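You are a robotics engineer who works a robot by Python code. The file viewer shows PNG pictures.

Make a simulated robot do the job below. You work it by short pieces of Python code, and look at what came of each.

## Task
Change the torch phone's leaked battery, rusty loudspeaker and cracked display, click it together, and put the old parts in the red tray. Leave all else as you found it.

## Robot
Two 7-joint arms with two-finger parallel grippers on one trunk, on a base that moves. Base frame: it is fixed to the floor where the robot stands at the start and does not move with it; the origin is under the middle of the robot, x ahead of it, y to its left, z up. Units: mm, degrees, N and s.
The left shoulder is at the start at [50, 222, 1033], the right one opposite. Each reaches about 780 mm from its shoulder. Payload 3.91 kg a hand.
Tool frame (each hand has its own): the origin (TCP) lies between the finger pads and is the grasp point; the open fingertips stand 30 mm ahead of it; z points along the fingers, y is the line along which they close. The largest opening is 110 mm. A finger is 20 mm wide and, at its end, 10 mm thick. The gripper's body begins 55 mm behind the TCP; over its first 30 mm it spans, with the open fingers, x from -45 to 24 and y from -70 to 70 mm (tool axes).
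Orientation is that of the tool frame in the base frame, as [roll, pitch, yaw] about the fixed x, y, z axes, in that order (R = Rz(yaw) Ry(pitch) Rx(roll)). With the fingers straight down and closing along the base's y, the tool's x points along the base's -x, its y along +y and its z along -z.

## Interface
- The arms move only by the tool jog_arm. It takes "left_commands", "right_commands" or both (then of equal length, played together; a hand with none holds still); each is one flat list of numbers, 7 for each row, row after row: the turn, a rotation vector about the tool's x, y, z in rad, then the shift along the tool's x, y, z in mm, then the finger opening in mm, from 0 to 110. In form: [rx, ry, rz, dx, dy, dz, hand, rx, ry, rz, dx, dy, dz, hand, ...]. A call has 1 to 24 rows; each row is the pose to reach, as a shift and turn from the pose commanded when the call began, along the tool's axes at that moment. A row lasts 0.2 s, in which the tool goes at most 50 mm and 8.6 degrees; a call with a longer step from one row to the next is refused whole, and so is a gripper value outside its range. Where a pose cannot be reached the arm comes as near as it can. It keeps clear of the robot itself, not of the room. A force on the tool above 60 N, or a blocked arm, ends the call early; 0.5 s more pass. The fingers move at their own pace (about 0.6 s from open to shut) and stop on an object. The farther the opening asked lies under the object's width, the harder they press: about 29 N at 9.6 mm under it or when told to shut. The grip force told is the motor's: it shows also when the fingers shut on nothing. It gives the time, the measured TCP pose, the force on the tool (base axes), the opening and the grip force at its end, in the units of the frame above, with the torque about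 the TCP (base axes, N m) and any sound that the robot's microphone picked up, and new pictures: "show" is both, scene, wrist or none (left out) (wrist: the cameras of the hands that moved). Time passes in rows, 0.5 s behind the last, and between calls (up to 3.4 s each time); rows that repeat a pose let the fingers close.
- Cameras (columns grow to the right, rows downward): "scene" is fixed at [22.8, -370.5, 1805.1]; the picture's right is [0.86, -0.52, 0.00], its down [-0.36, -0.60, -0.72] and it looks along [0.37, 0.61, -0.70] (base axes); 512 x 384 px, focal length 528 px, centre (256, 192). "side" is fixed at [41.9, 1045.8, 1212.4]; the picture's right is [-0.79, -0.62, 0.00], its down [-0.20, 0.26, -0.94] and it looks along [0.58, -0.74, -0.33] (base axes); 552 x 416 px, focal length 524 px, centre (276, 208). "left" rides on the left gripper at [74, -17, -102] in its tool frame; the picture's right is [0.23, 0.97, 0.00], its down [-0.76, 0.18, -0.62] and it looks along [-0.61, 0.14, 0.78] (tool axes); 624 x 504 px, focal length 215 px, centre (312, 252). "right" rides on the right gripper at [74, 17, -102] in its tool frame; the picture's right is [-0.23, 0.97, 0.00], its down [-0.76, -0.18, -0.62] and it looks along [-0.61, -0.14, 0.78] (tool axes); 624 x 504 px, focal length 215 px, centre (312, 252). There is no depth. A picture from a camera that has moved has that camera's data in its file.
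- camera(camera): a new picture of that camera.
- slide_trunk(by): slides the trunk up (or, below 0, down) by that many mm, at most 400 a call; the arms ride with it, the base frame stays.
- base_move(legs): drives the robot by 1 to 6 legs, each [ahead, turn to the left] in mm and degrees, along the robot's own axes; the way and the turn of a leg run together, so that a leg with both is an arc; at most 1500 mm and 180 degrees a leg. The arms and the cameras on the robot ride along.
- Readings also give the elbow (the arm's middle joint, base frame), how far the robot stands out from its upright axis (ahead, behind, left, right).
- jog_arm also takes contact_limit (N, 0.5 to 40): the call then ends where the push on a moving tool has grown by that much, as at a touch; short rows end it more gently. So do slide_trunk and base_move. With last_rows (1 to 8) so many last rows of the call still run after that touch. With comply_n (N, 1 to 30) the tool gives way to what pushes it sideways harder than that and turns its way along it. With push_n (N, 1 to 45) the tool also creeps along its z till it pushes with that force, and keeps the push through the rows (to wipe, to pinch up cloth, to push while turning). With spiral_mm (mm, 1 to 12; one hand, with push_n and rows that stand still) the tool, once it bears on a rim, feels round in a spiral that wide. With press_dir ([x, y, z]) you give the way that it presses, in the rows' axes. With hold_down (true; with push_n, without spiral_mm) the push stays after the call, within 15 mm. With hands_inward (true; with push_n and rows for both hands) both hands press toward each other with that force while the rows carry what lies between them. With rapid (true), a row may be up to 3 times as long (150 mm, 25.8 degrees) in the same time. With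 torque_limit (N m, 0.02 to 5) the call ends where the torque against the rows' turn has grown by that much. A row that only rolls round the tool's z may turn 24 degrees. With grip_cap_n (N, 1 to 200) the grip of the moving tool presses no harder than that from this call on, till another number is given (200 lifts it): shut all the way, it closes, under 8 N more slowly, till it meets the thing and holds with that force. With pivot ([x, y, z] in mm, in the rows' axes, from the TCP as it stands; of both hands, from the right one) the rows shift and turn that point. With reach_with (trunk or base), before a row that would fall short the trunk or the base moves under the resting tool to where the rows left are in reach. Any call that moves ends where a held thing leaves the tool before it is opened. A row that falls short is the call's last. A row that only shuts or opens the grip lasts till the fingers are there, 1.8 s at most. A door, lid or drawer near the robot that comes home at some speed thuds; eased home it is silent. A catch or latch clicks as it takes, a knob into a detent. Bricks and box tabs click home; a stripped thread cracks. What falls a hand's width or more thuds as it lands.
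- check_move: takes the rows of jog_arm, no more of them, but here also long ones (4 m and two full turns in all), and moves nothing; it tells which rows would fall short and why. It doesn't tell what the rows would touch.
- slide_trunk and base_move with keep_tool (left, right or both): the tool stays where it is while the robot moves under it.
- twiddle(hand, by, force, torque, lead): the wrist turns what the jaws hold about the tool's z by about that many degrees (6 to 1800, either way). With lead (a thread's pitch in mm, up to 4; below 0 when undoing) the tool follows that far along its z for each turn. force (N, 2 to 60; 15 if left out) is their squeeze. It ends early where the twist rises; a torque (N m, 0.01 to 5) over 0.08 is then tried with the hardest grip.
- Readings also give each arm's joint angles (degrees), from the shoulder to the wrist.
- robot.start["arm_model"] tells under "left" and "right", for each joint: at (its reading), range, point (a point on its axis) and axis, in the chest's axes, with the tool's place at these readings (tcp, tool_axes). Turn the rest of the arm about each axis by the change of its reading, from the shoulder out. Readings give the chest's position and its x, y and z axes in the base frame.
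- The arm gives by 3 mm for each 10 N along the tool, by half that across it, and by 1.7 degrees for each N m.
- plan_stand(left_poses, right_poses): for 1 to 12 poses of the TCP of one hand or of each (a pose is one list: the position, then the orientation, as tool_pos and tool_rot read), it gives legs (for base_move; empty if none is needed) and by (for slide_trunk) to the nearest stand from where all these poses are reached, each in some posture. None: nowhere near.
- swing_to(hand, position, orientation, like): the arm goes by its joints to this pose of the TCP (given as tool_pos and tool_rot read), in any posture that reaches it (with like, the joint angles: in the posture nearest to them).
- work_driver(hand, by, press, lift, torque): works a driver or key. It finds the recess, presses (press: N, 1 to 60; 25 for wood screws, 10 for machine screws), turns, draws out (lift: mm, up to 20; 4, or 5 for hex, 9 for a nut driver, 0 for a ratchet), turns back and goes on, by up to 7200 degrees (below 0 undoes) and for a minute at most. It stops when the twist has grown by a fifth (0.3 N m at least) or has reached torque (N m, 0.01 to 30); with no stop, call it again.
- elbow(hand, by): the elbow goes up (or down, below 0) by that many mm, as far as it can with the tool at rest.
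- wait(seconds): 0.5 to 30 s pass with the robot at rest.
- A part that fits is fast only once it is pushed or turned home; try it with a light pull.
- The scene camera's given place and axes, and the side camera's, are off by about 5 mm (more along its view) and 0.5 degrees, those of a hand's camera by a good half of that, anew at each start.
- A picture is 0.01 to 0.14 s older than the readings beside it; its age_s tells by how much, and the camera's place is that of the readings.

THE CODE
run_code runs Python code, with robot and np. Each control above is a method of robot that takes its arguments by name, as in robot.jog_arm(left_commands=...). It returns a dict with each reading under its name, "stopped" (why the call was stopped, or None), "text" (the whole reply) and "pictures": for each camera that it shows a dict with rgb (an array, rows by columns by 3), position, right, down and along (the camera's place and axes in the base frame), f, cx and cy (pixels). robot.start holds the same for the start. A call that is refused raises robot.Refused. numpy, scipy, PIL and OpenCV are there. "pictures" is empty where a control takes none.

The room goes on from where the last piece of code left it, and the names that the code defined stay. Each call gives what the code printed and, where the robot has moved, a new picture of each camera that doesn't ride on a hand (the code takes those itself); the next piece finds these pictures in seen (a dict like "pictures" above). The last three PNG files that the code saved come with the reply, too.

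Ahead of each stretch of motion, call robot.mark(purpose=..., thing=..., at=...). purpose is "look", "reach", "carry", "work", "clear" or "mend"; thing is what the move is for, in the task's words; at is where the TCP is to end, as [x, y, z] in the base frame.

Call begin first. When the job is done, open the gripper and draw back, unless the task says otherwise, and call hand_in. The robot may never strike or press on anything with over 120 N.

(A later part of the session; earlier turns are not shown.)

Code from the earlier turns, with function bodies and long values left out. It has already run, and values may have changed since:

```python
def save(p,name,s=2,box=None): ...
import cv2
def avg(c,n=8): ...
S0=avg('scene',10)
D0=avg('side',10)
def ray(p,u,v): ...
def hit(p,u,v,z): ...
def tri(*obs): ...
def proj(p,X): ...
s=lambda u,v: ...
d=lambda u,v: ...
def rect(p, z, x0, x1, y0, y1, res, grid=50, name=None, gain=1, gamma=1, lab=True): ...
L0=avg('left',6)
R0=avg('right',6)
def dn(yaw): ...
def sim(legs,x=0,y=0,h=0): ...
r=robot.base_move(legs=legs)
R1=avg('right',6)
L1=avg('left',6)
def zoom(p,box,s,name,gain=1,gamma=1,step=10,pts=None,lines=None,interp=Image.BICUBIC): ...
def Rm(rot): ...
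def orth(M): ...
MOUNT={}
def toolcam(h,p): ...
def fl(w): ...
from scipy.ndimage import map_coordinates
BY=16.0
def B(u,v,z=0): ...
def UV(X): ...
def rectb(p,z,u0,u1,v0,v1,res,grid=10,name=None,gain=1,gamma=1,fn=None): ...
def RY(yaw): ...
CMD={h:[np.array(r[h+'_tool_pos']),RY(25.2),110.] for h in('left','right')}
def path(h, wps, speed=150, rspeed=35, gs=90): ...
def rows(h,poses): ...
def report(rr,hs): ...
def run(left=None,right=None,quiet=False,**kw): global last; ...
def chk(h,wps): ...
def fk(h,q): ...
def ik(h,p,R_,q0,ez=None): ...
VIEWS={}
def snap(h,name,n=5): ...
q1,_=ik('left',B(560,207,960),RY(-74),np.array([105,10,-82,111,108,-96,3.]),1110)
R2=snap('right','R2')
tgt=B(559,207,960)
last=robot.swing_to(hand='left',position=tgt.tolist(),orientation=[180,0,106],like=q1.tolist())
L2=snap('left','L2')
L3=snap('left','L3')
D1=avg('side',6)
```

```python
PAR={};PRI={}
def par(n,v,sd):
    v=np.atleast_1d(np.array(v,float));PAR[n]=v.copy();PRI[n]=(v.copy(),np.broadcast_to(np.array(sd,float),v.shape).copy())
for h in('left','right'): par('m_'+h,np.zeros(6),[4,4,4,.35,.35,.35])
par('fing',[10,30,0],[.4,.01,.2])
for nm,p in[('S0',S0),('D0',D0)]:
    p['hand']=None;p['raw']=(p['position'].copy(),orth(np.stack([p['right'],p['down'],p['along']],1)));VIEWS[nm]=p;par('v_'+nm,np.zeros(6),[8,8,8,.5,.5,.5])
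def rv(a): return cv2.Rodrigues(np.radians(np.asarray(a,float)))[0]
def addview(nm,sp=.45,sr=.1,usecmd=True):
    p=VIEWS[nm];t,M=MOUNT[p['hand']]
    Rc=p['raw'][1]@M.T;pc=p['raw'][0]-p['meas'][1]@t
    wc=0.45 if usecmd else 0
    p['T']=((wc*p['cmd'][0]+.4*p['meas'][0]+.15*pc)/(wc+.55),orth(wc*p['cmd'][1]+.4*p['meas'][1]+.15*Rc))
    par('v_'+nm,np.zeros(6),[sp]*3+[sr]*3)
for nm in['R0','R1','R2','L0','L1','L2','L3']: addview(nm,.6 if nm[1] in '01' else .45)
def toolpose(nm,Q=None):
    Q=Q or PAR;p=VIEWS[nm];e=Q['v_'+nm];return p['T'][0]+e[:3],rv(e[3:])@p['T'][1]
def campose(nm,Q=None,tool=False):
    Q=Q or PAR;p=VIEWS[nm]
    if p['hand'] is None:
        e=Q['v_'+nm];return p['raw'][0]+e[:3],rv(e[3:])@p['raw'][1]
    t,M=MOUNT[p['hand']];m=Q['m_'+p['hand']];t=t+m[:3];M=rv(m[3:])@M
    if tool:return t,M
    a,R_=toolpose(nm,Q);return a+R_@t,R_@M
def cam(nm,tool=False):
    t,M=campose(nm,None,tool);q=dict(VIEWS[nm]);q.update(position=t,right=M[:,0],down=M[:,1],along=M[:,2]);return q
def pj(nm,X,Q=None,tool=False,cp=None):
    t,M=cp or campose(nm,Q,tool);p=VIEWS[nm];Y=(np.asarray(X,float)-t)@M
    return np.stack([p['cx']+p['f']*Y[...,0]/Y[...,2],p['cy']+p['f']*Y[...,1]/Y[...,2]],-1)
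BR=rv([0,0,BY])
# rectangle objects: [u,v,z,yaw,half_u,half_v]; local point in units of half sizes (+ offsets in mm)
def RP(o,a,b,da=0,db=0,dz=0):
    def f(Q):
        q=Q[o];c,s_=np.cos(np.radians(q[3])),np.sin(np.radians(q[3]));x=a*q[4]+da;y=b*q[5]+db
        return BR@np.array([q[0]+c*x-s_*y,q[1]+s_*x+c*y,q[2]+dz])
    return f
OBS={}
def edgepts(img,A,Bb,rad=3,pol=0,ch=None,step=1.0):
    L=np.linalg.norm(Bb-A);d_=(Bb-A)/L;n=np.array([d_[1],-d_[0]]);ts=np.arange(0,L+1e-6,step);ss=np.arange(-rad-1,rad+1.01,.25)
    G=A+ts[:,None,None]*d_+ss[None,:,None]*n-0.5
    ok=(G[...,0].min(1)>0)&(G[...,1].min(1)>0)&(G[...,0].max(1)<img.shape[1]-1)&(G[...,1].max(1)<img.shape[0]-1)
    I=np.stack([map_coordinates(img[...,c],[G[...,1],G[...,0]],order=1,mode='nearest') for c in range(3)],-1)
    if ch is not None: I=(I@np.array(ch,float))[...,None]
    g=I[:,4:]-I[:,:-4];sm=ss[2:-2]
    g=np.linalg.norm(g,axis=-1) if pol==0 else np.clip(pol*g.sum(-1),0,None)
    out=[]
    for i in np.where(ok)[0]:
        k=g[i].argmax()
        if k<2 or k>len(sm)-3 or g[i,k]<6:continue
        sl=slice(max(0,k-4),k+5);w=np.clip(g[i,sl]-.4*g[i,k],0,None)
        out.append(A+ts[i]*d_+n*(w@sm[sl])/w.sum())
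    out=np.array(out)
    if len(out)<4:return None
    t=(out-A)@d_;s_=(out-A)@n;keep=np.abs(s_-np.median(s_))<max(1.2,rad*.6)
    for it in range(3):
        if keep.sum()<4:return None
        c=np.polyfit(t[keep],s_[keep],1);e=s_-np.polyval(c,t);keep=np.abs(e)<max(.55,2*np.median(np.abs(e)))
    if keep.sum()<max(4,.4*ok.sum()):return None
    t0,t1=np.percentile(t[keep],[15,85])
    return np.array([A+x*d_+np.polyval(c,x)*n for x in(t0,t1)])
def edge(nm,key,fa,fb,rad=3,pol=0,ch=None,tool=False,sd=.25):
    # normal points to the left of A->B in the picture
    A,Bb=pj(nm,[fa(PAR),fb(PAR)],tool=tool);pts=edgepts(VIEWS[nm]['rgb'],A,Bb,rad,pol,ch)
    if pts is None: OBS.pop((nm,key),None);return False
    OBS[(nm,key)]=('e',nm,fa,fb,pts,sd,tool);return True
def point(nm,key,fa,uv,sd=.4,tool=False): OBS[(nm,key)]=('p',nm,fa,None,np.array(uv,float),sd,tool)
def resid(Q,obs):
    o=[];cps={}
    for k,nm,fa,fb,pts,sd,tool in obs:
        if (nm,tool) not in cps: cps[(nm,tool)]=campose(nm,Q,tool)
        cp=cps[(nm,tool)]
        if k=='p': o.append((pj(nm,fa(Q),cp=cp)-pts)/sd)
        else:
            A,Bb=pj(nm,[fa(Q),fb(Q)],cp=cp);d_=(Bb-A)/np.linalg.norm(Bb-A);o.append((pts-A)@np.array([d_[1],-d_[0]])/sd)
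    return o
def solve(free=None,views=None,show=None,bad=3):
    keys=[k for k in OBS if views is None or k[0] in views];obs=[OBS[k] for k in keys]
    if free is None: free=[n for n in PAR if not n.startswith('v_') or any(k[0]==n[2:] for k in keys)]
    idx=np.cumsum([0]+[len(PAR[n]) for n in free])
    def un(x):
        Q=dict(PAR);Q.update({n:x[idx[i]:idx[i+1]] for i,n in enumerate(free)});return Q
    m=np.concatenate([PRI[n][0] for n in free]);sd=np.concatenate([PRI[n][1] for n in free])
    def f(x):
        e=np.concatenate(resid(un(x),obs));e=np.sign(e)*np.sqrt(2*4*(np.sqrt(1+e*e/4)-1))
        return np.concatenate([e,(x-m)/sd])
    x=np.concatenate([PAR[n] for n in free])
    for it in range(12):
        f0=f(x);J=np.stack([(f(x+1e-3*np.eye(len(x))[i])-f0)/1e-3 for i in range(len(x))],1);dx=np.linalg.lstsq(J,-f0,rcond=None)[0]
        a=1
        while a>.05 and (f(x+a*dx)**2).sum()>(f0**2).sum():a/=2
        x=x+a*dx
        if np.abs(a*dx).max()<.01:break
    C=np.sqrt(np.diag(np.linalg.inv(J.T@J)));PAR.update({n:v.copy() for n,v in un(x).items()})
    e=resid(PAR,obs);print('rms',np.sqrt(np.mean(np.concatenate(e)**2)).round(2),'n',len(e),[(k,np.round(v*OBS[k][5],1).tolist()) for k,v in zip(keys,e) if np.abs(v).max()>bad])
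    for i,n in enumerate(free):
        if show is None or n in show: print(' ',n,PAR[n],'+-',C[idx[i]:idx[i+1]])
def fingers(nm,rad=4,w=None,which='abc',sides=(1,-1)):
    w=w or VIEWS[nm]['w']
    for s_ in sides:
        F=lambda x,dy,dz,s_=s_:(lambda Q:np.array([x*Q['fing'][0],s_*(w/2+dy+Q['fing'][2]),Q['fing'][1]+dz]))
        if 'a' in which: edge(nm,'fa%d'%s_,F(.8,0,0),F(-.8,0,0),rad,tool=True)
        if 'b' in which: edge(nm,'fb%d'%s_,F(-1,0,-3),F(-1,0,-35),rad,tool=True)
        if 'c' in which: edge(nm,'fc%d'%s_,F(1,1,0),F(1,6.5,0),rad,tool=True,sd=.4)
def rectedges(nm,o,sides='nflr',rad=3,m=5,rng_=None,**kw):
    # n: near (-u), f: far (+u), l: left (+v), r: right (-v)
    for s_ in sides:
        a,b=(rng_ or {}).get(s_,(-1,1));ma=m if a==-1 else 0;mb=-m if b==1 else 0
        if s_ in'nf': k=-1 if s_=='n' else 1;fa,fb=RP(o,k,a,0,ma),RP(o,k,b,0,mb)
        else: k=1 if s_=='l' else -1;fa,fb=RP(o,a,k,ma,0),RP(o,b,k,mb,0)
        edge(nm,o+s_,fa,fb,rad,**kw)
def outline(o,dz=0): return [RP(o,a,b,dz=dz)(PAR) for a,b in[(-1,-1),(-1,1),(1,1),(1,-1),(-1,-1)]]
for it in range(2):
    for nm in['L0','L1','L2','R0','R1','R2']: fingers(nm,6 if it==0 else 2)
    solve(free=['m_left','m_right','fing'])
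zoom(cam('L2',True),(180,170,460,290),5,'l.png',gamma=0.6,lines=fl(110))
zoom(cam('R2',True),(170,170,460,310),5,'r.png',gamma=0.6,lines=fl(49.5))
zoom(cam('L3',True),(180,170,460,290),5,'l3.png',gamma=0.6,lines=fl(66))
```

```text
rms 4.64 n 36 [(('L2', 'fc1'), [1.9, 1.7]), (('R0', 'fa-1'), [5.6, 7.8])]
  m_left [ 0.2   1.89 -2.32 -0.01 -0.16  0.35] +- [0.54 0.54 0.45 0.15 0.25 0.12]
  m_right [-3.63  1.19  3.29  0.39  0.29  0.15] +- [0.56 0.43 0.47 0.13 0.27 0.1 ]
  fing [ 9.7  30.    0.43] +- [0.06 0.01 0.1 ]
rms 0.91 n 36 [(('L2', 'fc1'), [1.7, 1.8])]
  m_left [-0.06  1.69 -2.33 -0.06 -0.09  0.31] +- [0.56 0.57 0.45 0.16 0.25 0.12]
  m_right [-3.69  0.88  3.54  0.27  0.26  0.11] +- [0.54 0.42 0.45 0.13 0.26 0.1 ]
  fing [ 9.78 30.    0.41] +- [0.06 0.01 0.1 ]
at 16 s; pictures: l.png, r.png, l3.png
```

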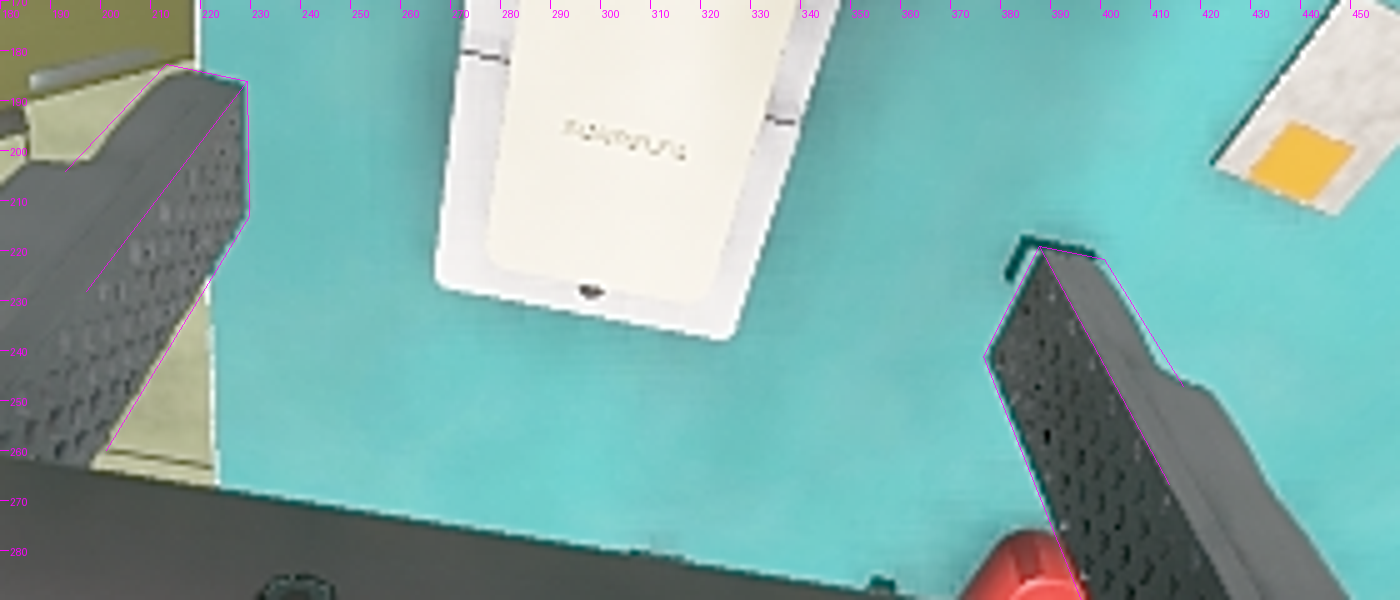

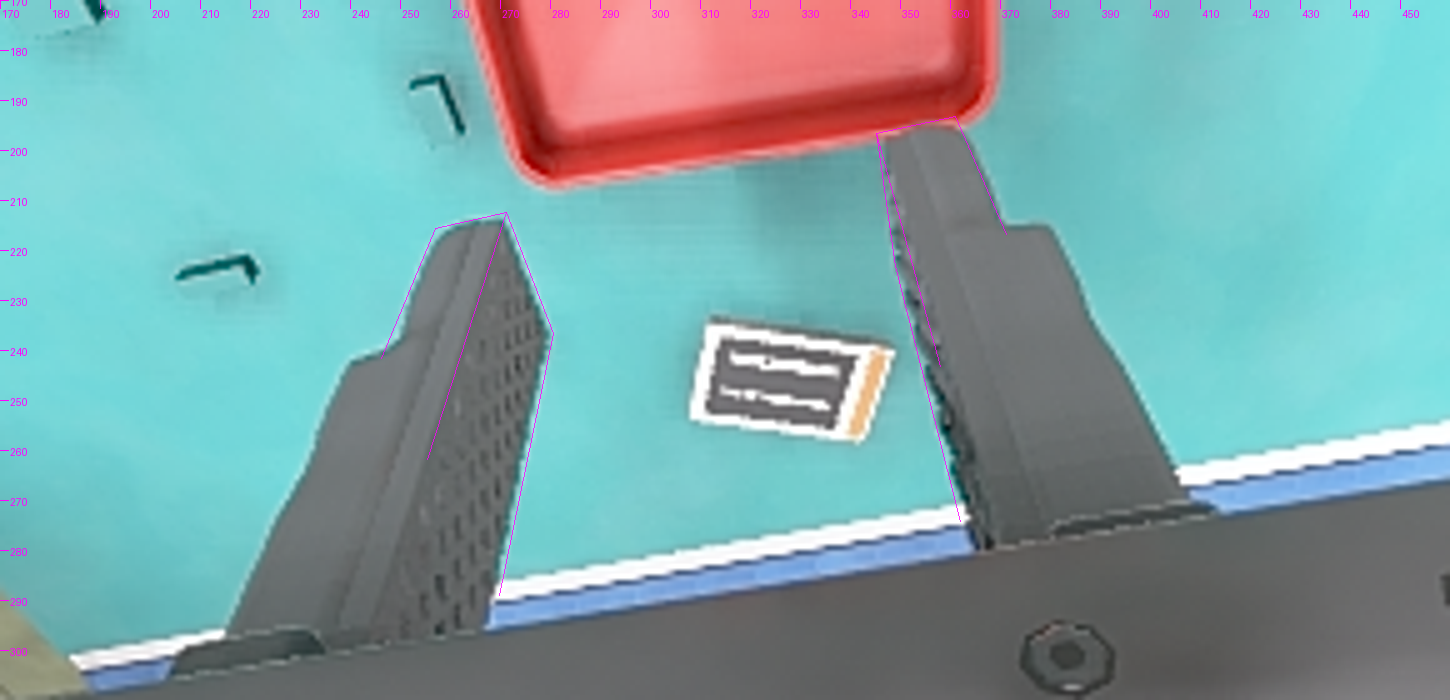

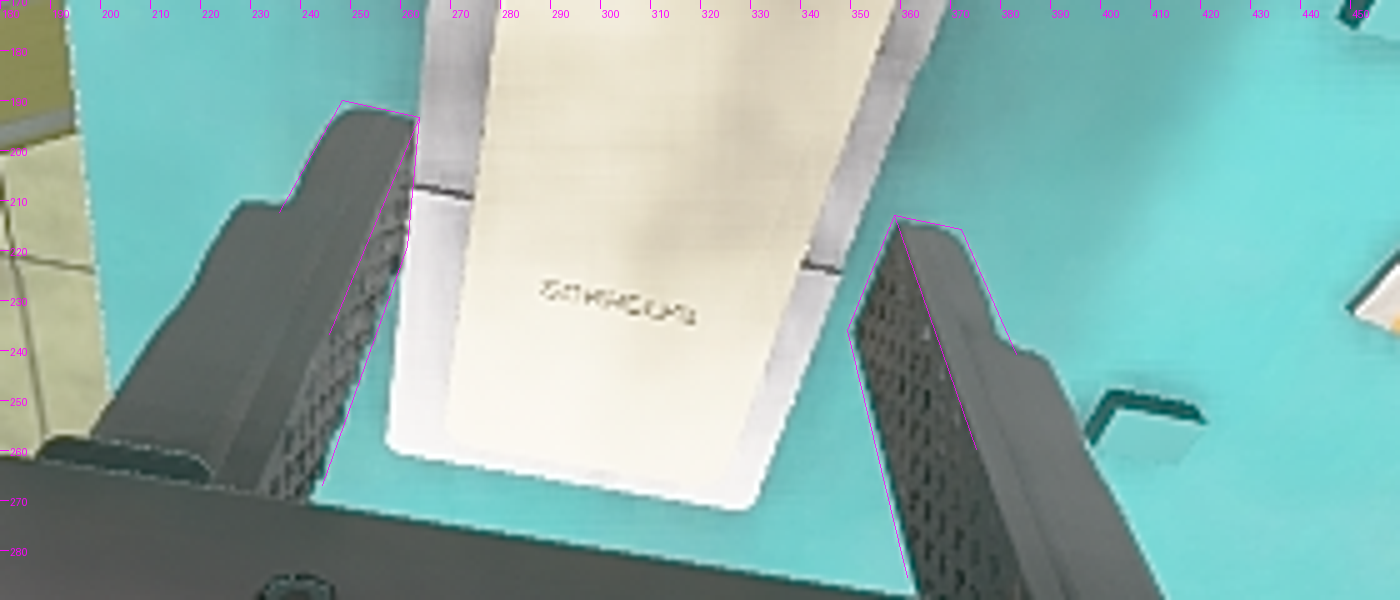

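```python
OBS.pop(('L2','fc1'));OBS.pop(('L2','fc-1'),None);OBS.pop(('L2','fa-1'),None)
fingers('L3',2,sides=(-1,));fingers('L3',2,sides=(1,),which='bc')
par('plate',[560,210,833,0,39,80],[20,20,20,3,10,10]);par('cover',[560,210,848,0,26,63],[20,20,20,3,10,10])
par('disp',[720,225,826,-8,18,22],[20,20,20,10,10,10])
par('scr',[73,0],[10,2])
SC=lambda s_:(lambda Q:RP('plate',0,0,0,s_*Q['scr'][0],Q['scr'][1])(Q))
def blob(nm,u,v,r_=8,thr=None):
    g=VIEWS[nm]['rgb'].mean(-1);u0,v0=int(u-r_),int(v-r_);w=g[v0:v0+2*r_+1,u0:u0+2*r_+1]
    lo,hi=w.min(),np.percentile(w,70);m=np.clip((hi-w)/(hi-lo)*1.6-.3,0,1)
    from scipy.ndimage import label,binary_dilation
    l,_=label(m>.5);k=l[int(v)-v0,int(u)-u0];m=m*binary_dilation(l==k)
    yy,xx=np.mgrid[:w.shape[0],:w.shape[1]];return (u0+.5+(m*xx).sum()/m.sum(),v0+.5+(m*yy).sum()/m.sum())
for nm,s_,u,v,r_ in[('L2',1,329,86.5,8),('L3',1,337,88.5,10),('R1',1,321.9,32.3,8),('R0',-1,543.3,190.5,5),('R2',-1,30,19,10),('D0',1,311,279.4,3)]:
    b=blob(nm,u,v,r_);point(nm,'scr%d'%s_,SC(s_),b,.25);print(nm,b)
# rough corners to start with
for nm,cs in[('L2',[(285.5,59.5),(375.5,86.3),(326.7,238.5),(266.5,227)]),('L3',[(276.5,51),(401,88.7),(330.3,272.6),(257,260)])]:
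    for (a,b),c in zip([(-1,1),(1,1),(1,-1),(-1,-1)],cs): point(nm,'tmp%d%d'%(a,b),RP('plate',a,b),c,1)
for nm,cs in[('L2',[(295,92.5),(358,109),(320.5,231.5),(276.5,223)]),('L3',[(290,95.5),(377,119),(324,268),(268.5,258.5)])]:
    for (a,b),c in zip([(-1,1),(1,1),(1,-1),(-1,-1)],cs): point(nm,'tmpc%d%d'%(a,b),RP('cover',a,b),c,1)
for nm,cs in[('L2',[(449.5,167.3),(476,180),(447.5,213),(423,203)]),('R1',[(297,196.5),(296,221),(264,218.7),(263,194)]),('R0',[(614.6,238.8),(604.5,256.3),(570.6,263.3),(578.3,246.6)]),('D0',[(237.6,260),(221.2,255.8),(237,247.5),(252,251.5)])]:
    for (a,b),c in zip([(-1,1),(1,1),(1,-1),(-1,-1)],cs): point(nm,'d%d%d'%(a,b),RP('disp',a,b),c,.6)
solve(show=['plate','cover','disp','m_left','m_right','scr'])
for k in[k for k in OBS if k[1].startswith('tmp')]:OBS.pop(k)
for it in range(2):
    rectedges('L2','plate',rad=2);rectedges('L3','plate',rad=2,rng_={'n':(.3,1),'f':(.3,1)})
    edge('L3','platef2',RP('plate',1,-.9),RP('plate',1,-.3),2)
    rectedges('R1','plate','flr',rad=2,rng_={'l':(-.3,1),'r':(-.5,1)})
    rectedges('R0','plate','nr',rad=2,rng_={'n':(-1,-.35)},pol=0)
    rectedges('D0','plate','nl',rad=1.5)
    rectedges('L2','cover','nfr',rad=2,m=8,ch=[1,0,-1]);rectedges('L3','cover','nfr',rad=2,m=8,ch=[1,0,-1])
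    edge('L2','coverl',RP('cover',-.7,1),RP('cover',.7,1),2,pol=-1);edge('L3','coverl',RP('cover',-.7,1),RP('cover',.7,1),2,pol=-1)
    rectedges('R0','cover','nr',rad=2,m=8,rng_={'n':(-1,-.35)});rectedges('D0','cover','nl',rad=1.5,m=8)
    solve(show=['plate','cover','disp','m_left','m_right','scr','fing','v_L2','v_L3','v_D0','v_R0','v_R1'] if it else [])
zoom(cam('L3'),(200,0,460,290),4,'l.png',lines=[outline('plate'),outline('cover')])
zoom(cam('D0'),(270,220,380,300),10,'d.png',lines=[outline('plate'),outline('cover'),outline('cover',-8),outline('cover',-12)])
zoom(cam('R0'),(500,100,624,280),7,'r.png',lines=[outline('plate'),outline('cover'),outline('cover',-8),outline('cover',-12)])
```

```text
L2 (np.float64(329.0920103910029), np.float64(87.00205673426558))
L3 (np.float64(337.0009228287968), np.float64(89.03708187635976))
R1 (np.float64(321.88331427935873), np.float64(32.42312247053585))
R0 (np.float64(543.2506922731204), np.float64(190.65583273328275))
R2 (np.float64(29.612397116364143), np.float64(19.464722923226525))
D0 (np.float64(311.0538626559038), np.float64(279.6908227535014))
rms 0.56 n 76 []
  m_left [-0.56  1.71 -2.8  -0.03  0.19  0.29] +- [0.46 0.39 0.38 0.12 0.2  0.09]
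  m_right [-3.67  0.48  3.25  0.15  0.32  0.01] +- [0.36 0.28 0.34 0.09 0.16 0.07]
  plate [559.32 208.44 832.3   -0.    38.88  80.79] +- [0.35 0.39 1.18 0.16 0.37 0.43]
  cover [559.29 208.36 846.9    0.1   26.77  62.98] +- [0.61 1.96 4.71 0.28 0.78 1.7 ]
  disp [721.04 217.91 825.06  -8.51  18.23  22.2 ] +- [0.75 0.48 0.92 0.47 0.26 0.21]
  scr [71.8   0.68] +- [0.31 1.19]
rms 0.54 n 86 []
rms 0.53 n 86 []
  m_left [-0.59  1.75 -2.85 -0.02  0.22  0.3 ] +- [0.38 0.36 0.34 0.11 0.16 0.08]
  m_right [-3.62  0.49  3.28  0.15  0.29  0.01] +- [0.32 0.27 0.32 0.09 0.14 0.07]
  fing [ 9.76 30.    0.45] +- [0.05 0.01 0.09]
  v_D0 [-0.98  0.07  0.42 -0.02 -0.16  0.08] +- [3.11 5.08 3.81 0.33 0.24 0.21]
  v_R0 [ 0.06  0.17  0.18  0.03 -0.01 -0.  ] +- [0.51 0.56 0.56 0.09 0.09 0.08]
  v_R1 [-0.55 -0.88  0.13 -0.06  0.03  0.07] +- [0.4  0.4  0.45 0.09 0.09 0.08]
  v_L2 [ 0.02  0.17 -0.06  0.    0.02 -0.04] +- [0.32 0.33 0.34 0.09 0.09 0.08]
  v_L3 [ 0.08  0.28  0.06  0.02  0.01 -0.02] +- [0.3  0.29 0.32 0.09 0.1  0.08]
  plate [559.34 208.37 832.03   0.01  38.94  80.9 ] +- [0.31 0.35 0.56 0.1  0.12 0.19]
  cover [559.34 208.4  846.87   0.12  27.1   62.91] +- [0.31 0.38 0.61 0.14 0.11 0.25]
  disp [721.06 217.86 825.09  -8.53  18.23  22.21] +- [0.7  0.46 0.83 0.46 0.26 0.21]
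  scr [71.91  0.98] +- [0.19 0.3 ]
at 16 s; pictures: l.png, d.png, r.png
```

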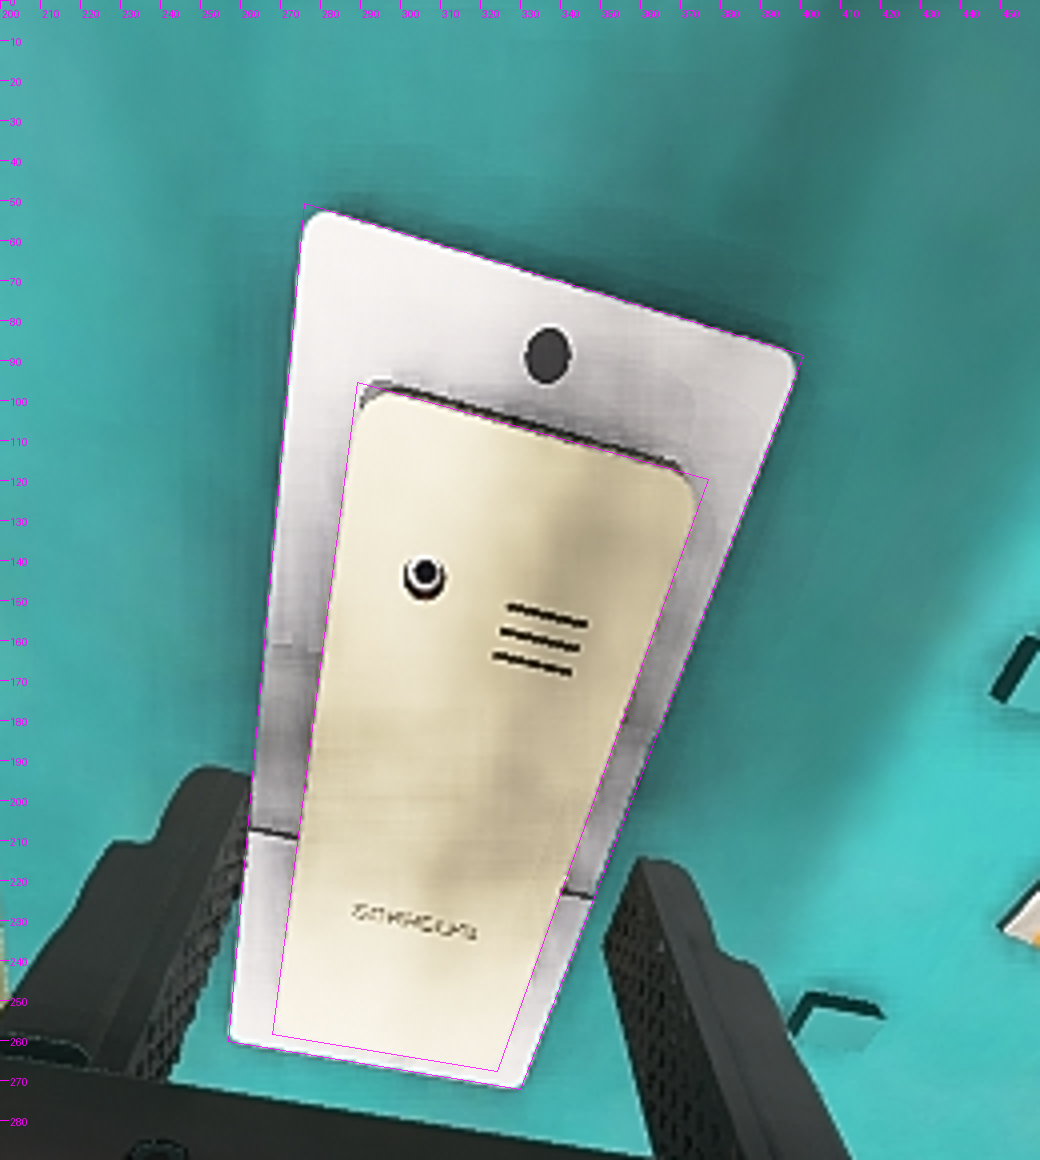

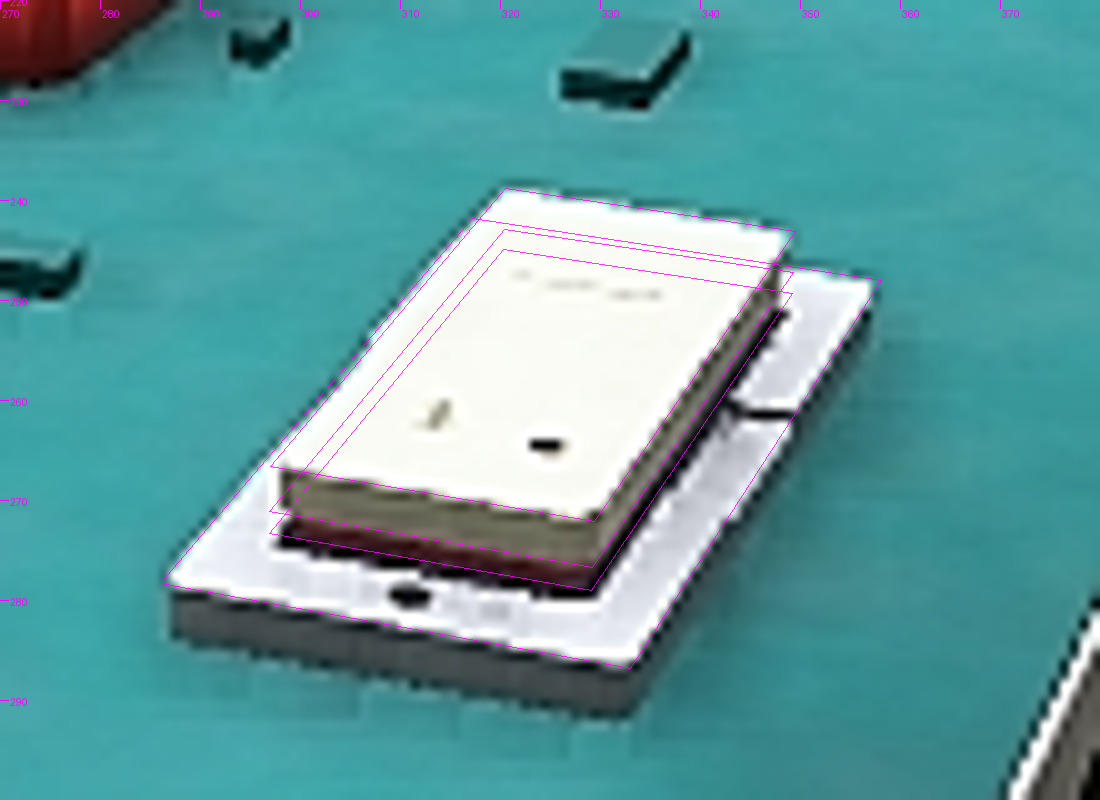

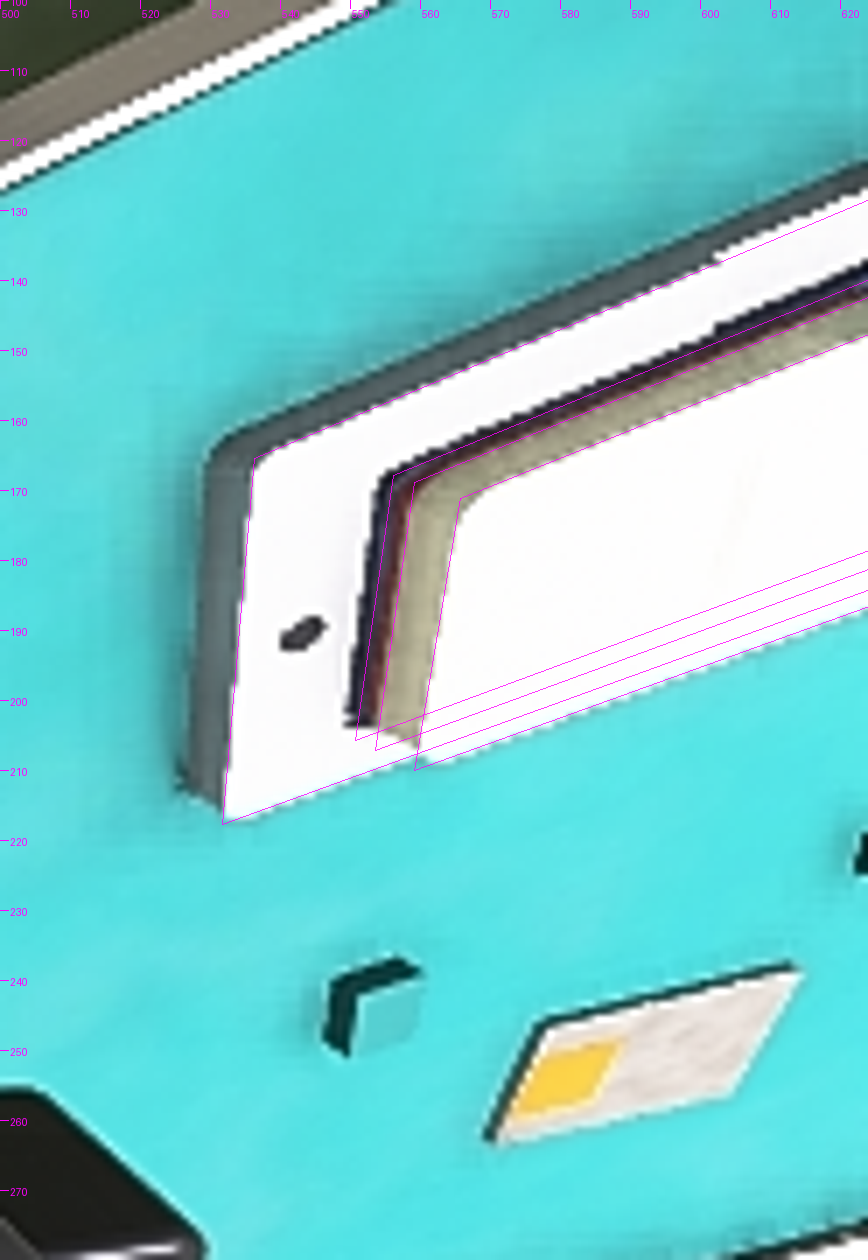

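```python
PU,PV=559.35,208.4
g=B(PU,PV,871)
robot.mark(purpose='reach',thing='back cover',at=g.tolist())
run(left=path('left',[(B(PU,PV,885),None,63),(g,None,63)],speed=25),contact_limit=5)
def grip(h,w,**kw): return run(**{h:[(CMD[h][0],CMD[h][1],w)]*2},**kw)
if not last['stopped']:
    grip('left',42)
L4=snap('left','L4');addview('L4');zoom(L4,(200,0,460,290),4,'l.png')
D2=avg('side',6);zoom(D2,(270,200,380,300),10,'d.png')
```

```text
left uvz [558.69 208.79 869.7 ] err [-0.66  0.39 -1.3 ] rerr [0.1 0.1 0.2] F [-0.38  0.84 -0.2 ] T [ 0.04  0.02 -0.01] w 63.3 g 0.0 J [93.7, 10.8, -87.8, 115.5, 94.6, -91.1, 5.7] elb [407.4, 635.8, 1053.5]
  t 17.3 stopped: None ["left joints allow a turn about the tool's z of: [170.0, -170.0]"]
left uvz [558.69 208.79 869.8 ] err [-0.66  0.39 -1.2 ] rerr [0.1 0.1 0.2] F [-0.84 -1.11  0.  ] T [-0.    0.02  0.  ] w 52.6 g 28.9 J [93.7, 10.8, -87.7, 115.5, 94.6, -91.2, 5.7] elb [407.4, 635.8, 1053.5]
  t 18.1 stopped: None ["left joints allow a turn about the tool's z of: [170.0, -170.0]"]
at 18 s; pictures: scene, side, l.png, d.png
```

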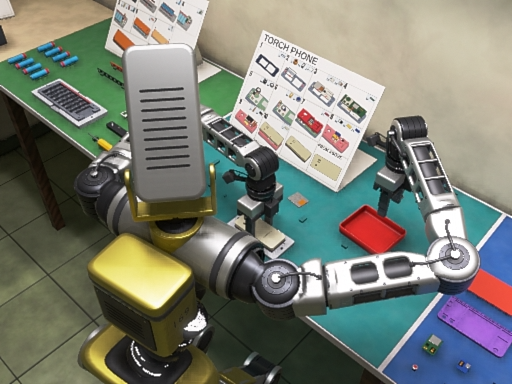

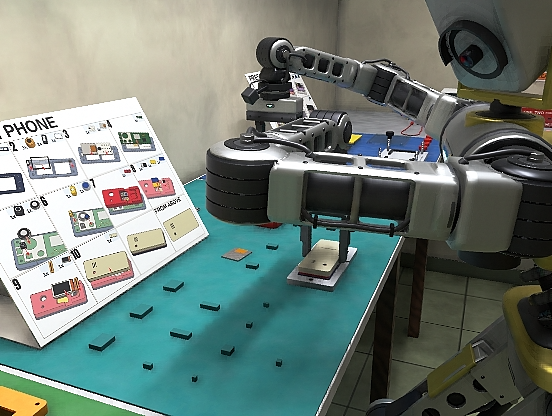

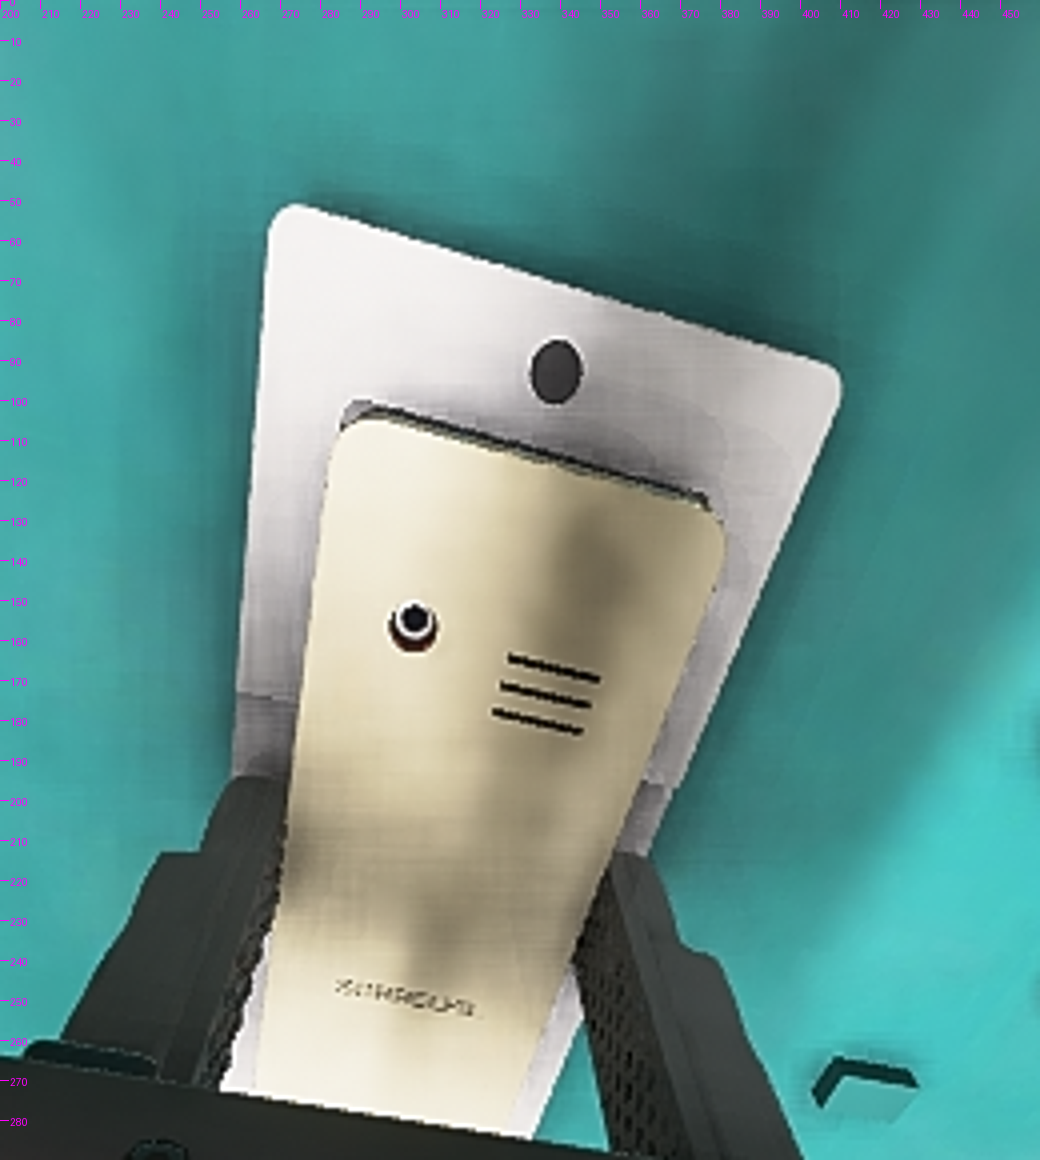

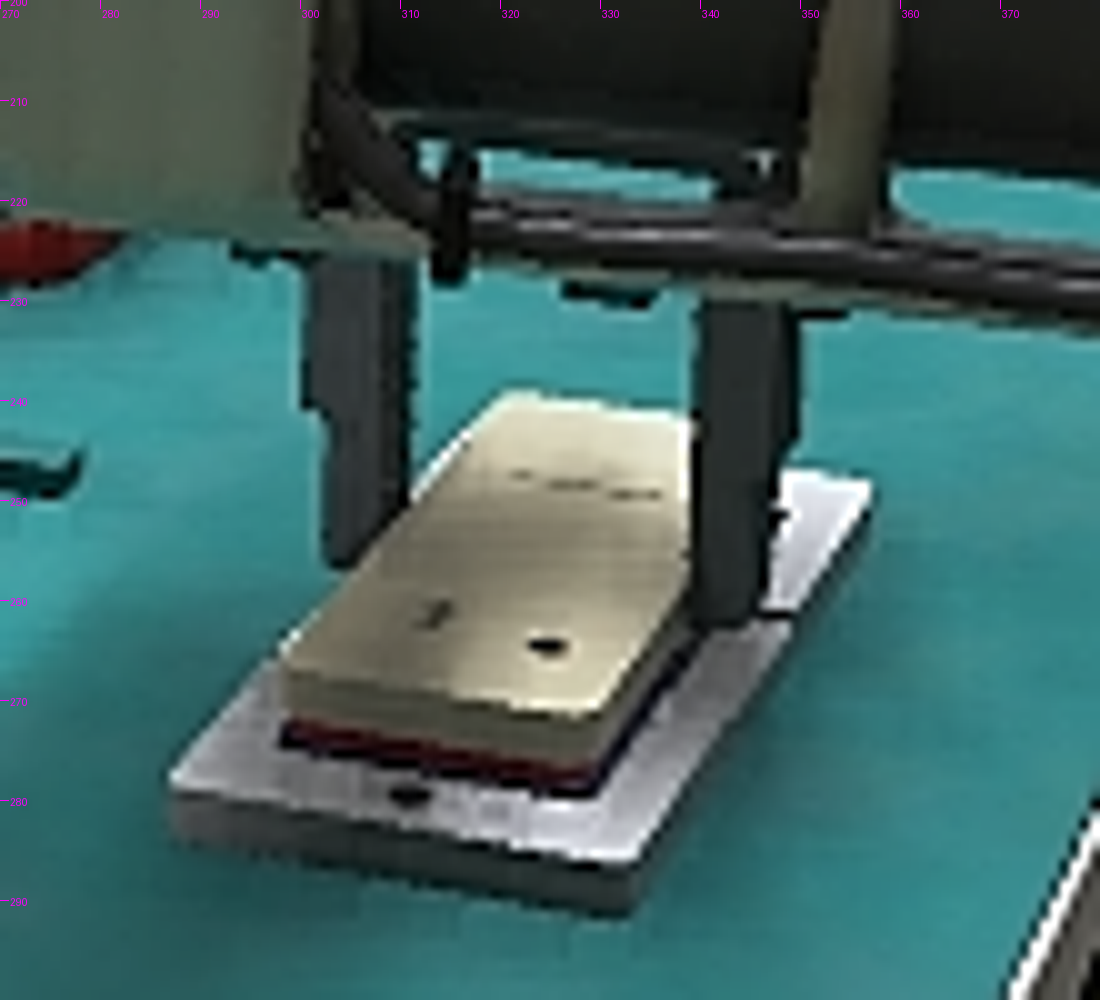

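```python
robot.mark(purpose='work',thing='back cover',at=B(PU,PV,885).tolist())
run(left=path('left',[(B(PU,PV,885),None,None)],speed=10),contact_limit=28)
L5=snap('left','L5');addview('L5');zoom(L5,(200,0,460,290),4,'l.png')
D2=avg('side',6);zoom(D2,(270,200,380,300),10,'d.png')
```

```text
left uvz [559.54 208.13 884.2 ] err [ 0.19 -0.27 -0.8 ] rerr [0.1 0.1 0.2] F [ 0.27  0.23 -1.5 ] T [0.01 0.03 0.01] w 52.6 g 28.7 J [94.9, 10.8, -86.0, 115.1, 96.6, -92.4, 5.5] elb [406.9, 634.9, 1062.1]
  t 20.3 stopped: None ["left joints allow a turn about the tool's z of: [170.0, -170.0]"]
at 20 s; pictures: scene, side, l.png, d.png
```

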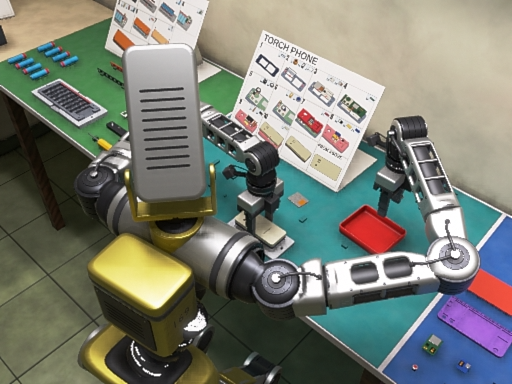

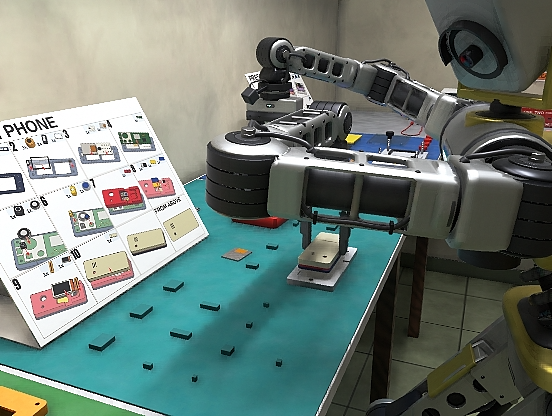

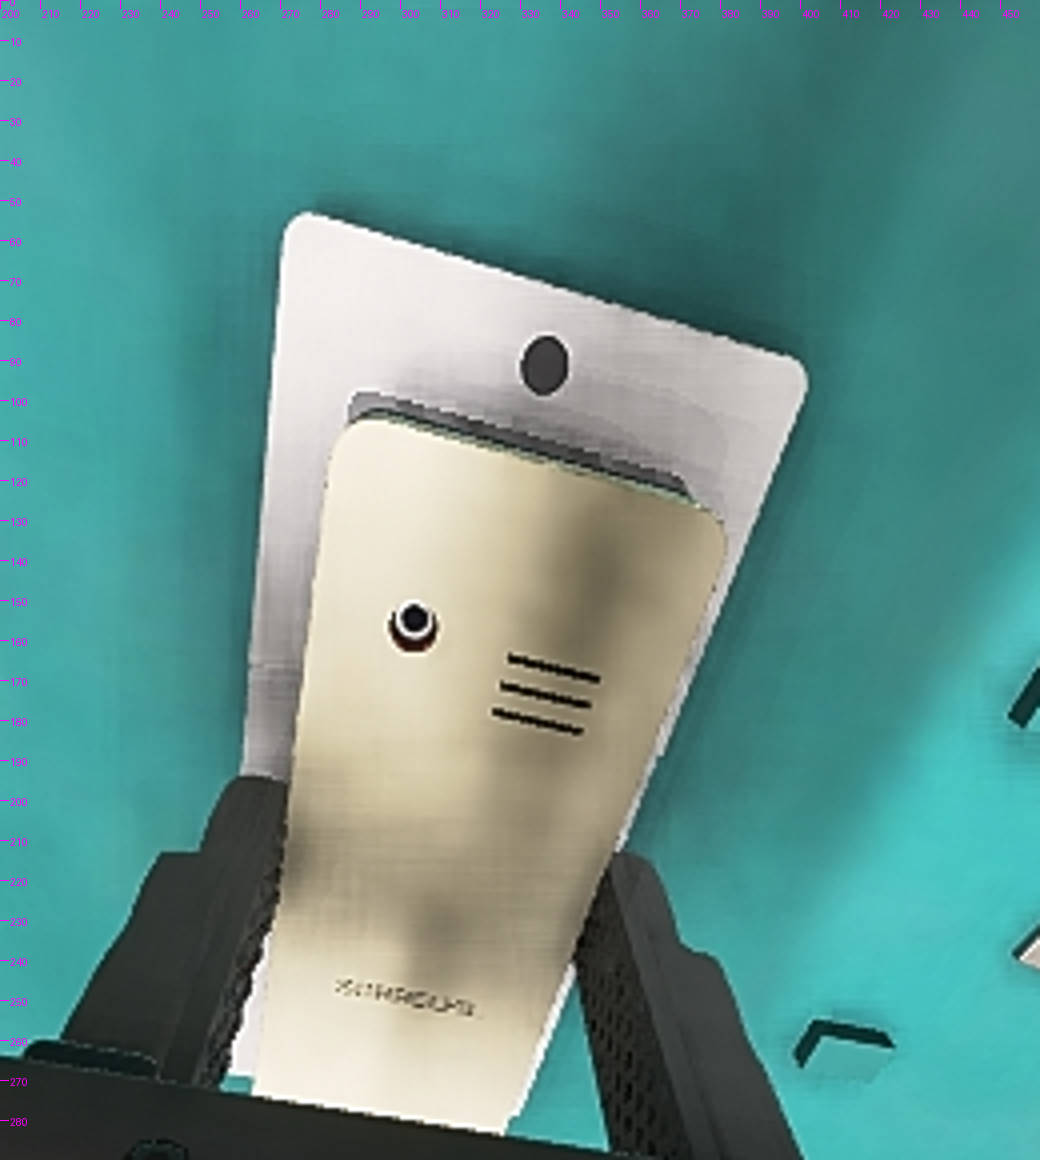

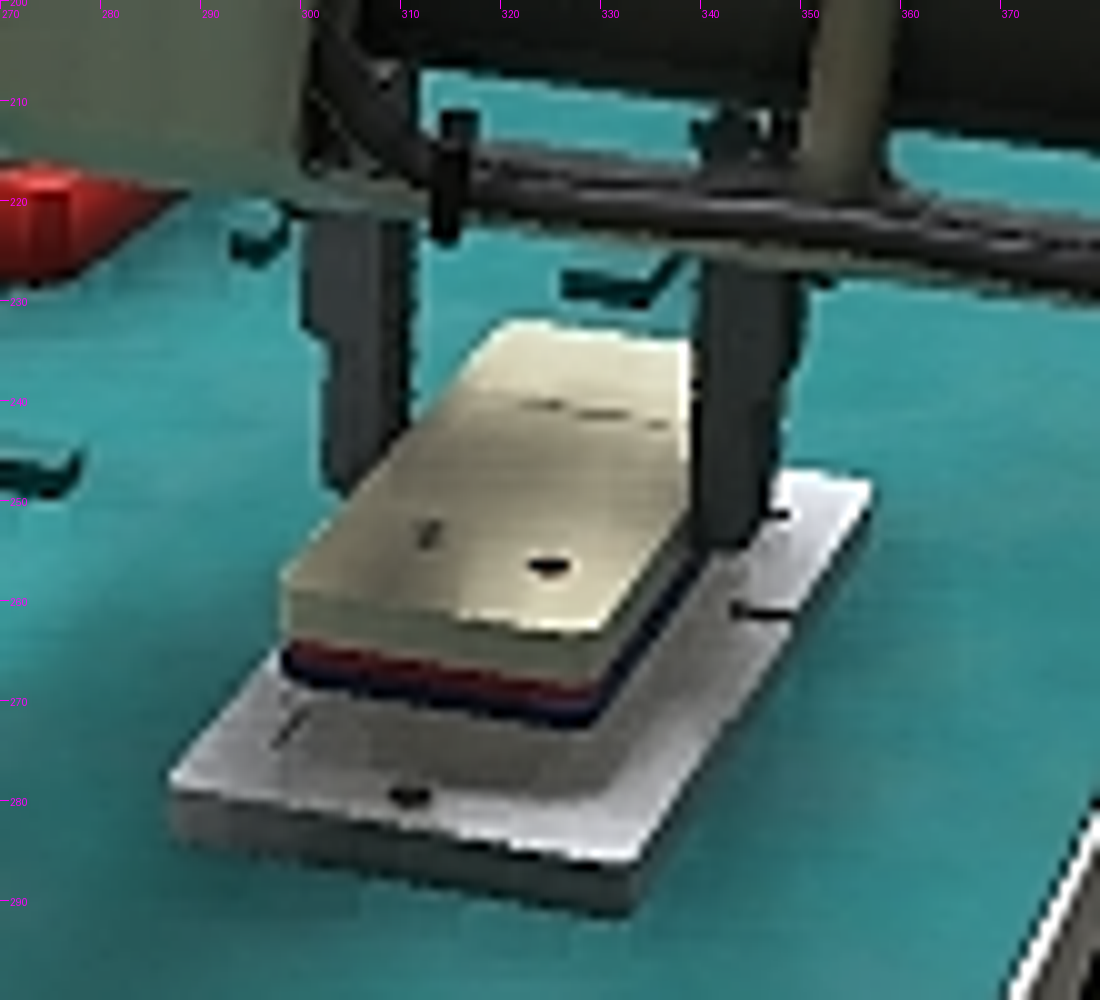

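```python
print(last['text'])
rectb(cam('R2'),826,870,1060,-100,120,0.18,20,'r.png',gamma=0.7)
S1=avg('scene',8);zoom(S1,(225,195,305,270),14,'s.png',gamma=0.8)
D3=avg('side',12);zoom(D3,(285,225,365,295),16,'d.png',gamma=0.55)
```

```text
time: 20.3
left_tool_pos: [480.5, 354.3, 884.2]
left_tool_rot: [-179.9, -0.1, 106.2]
left_contact_force: [0.2, 0.3, -1.5]
left_wrist_torque: [0.0, 0.03, 0.01]
left_gripper_width: 52.6
left_grip_force: 28.7
left_joint angles: [94.9, 10.8, -86.0, 115.1, 96.6, -92.4, 5.5]
left_elbow: [406.9, 634.9, 1062.1]
right_tool_pos: [721.6, 186.1, 973.8]
right_tool_rot: [179.7, 0.0, 106.0]
right_contact_force: [0.2, -0.1, 0.1]
right_wrist_torque: [0.01, -0.02, 0.0]
right_gripper_width: 49.5
right_grip_force: 0.0
right_joint angles: [108.0, 56.4, -89.0, 98.7, -77.7, 104.0, -36.9]
right_elbow: [603.8, -70.2, 1090.9]
left joints allow a turn about the tool's z of: [170.0, -170.0]
trunk travel left (down, up): [-275.0, 207.0]
robot x, y, heading: [204.4, 252.1, 25.2]
stands out: [496.0, 293.0, 315.0, 522.0]
chest position: [206.6, 252.8, 1034.1]
chest axes: [[0.9044, 0.4267, -0.0001], [-0.4267, 0.9044, 0.0], [0.0, 0.0, 1.0]]
at 20 s; pictures: r.png, s.png, d.png
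```

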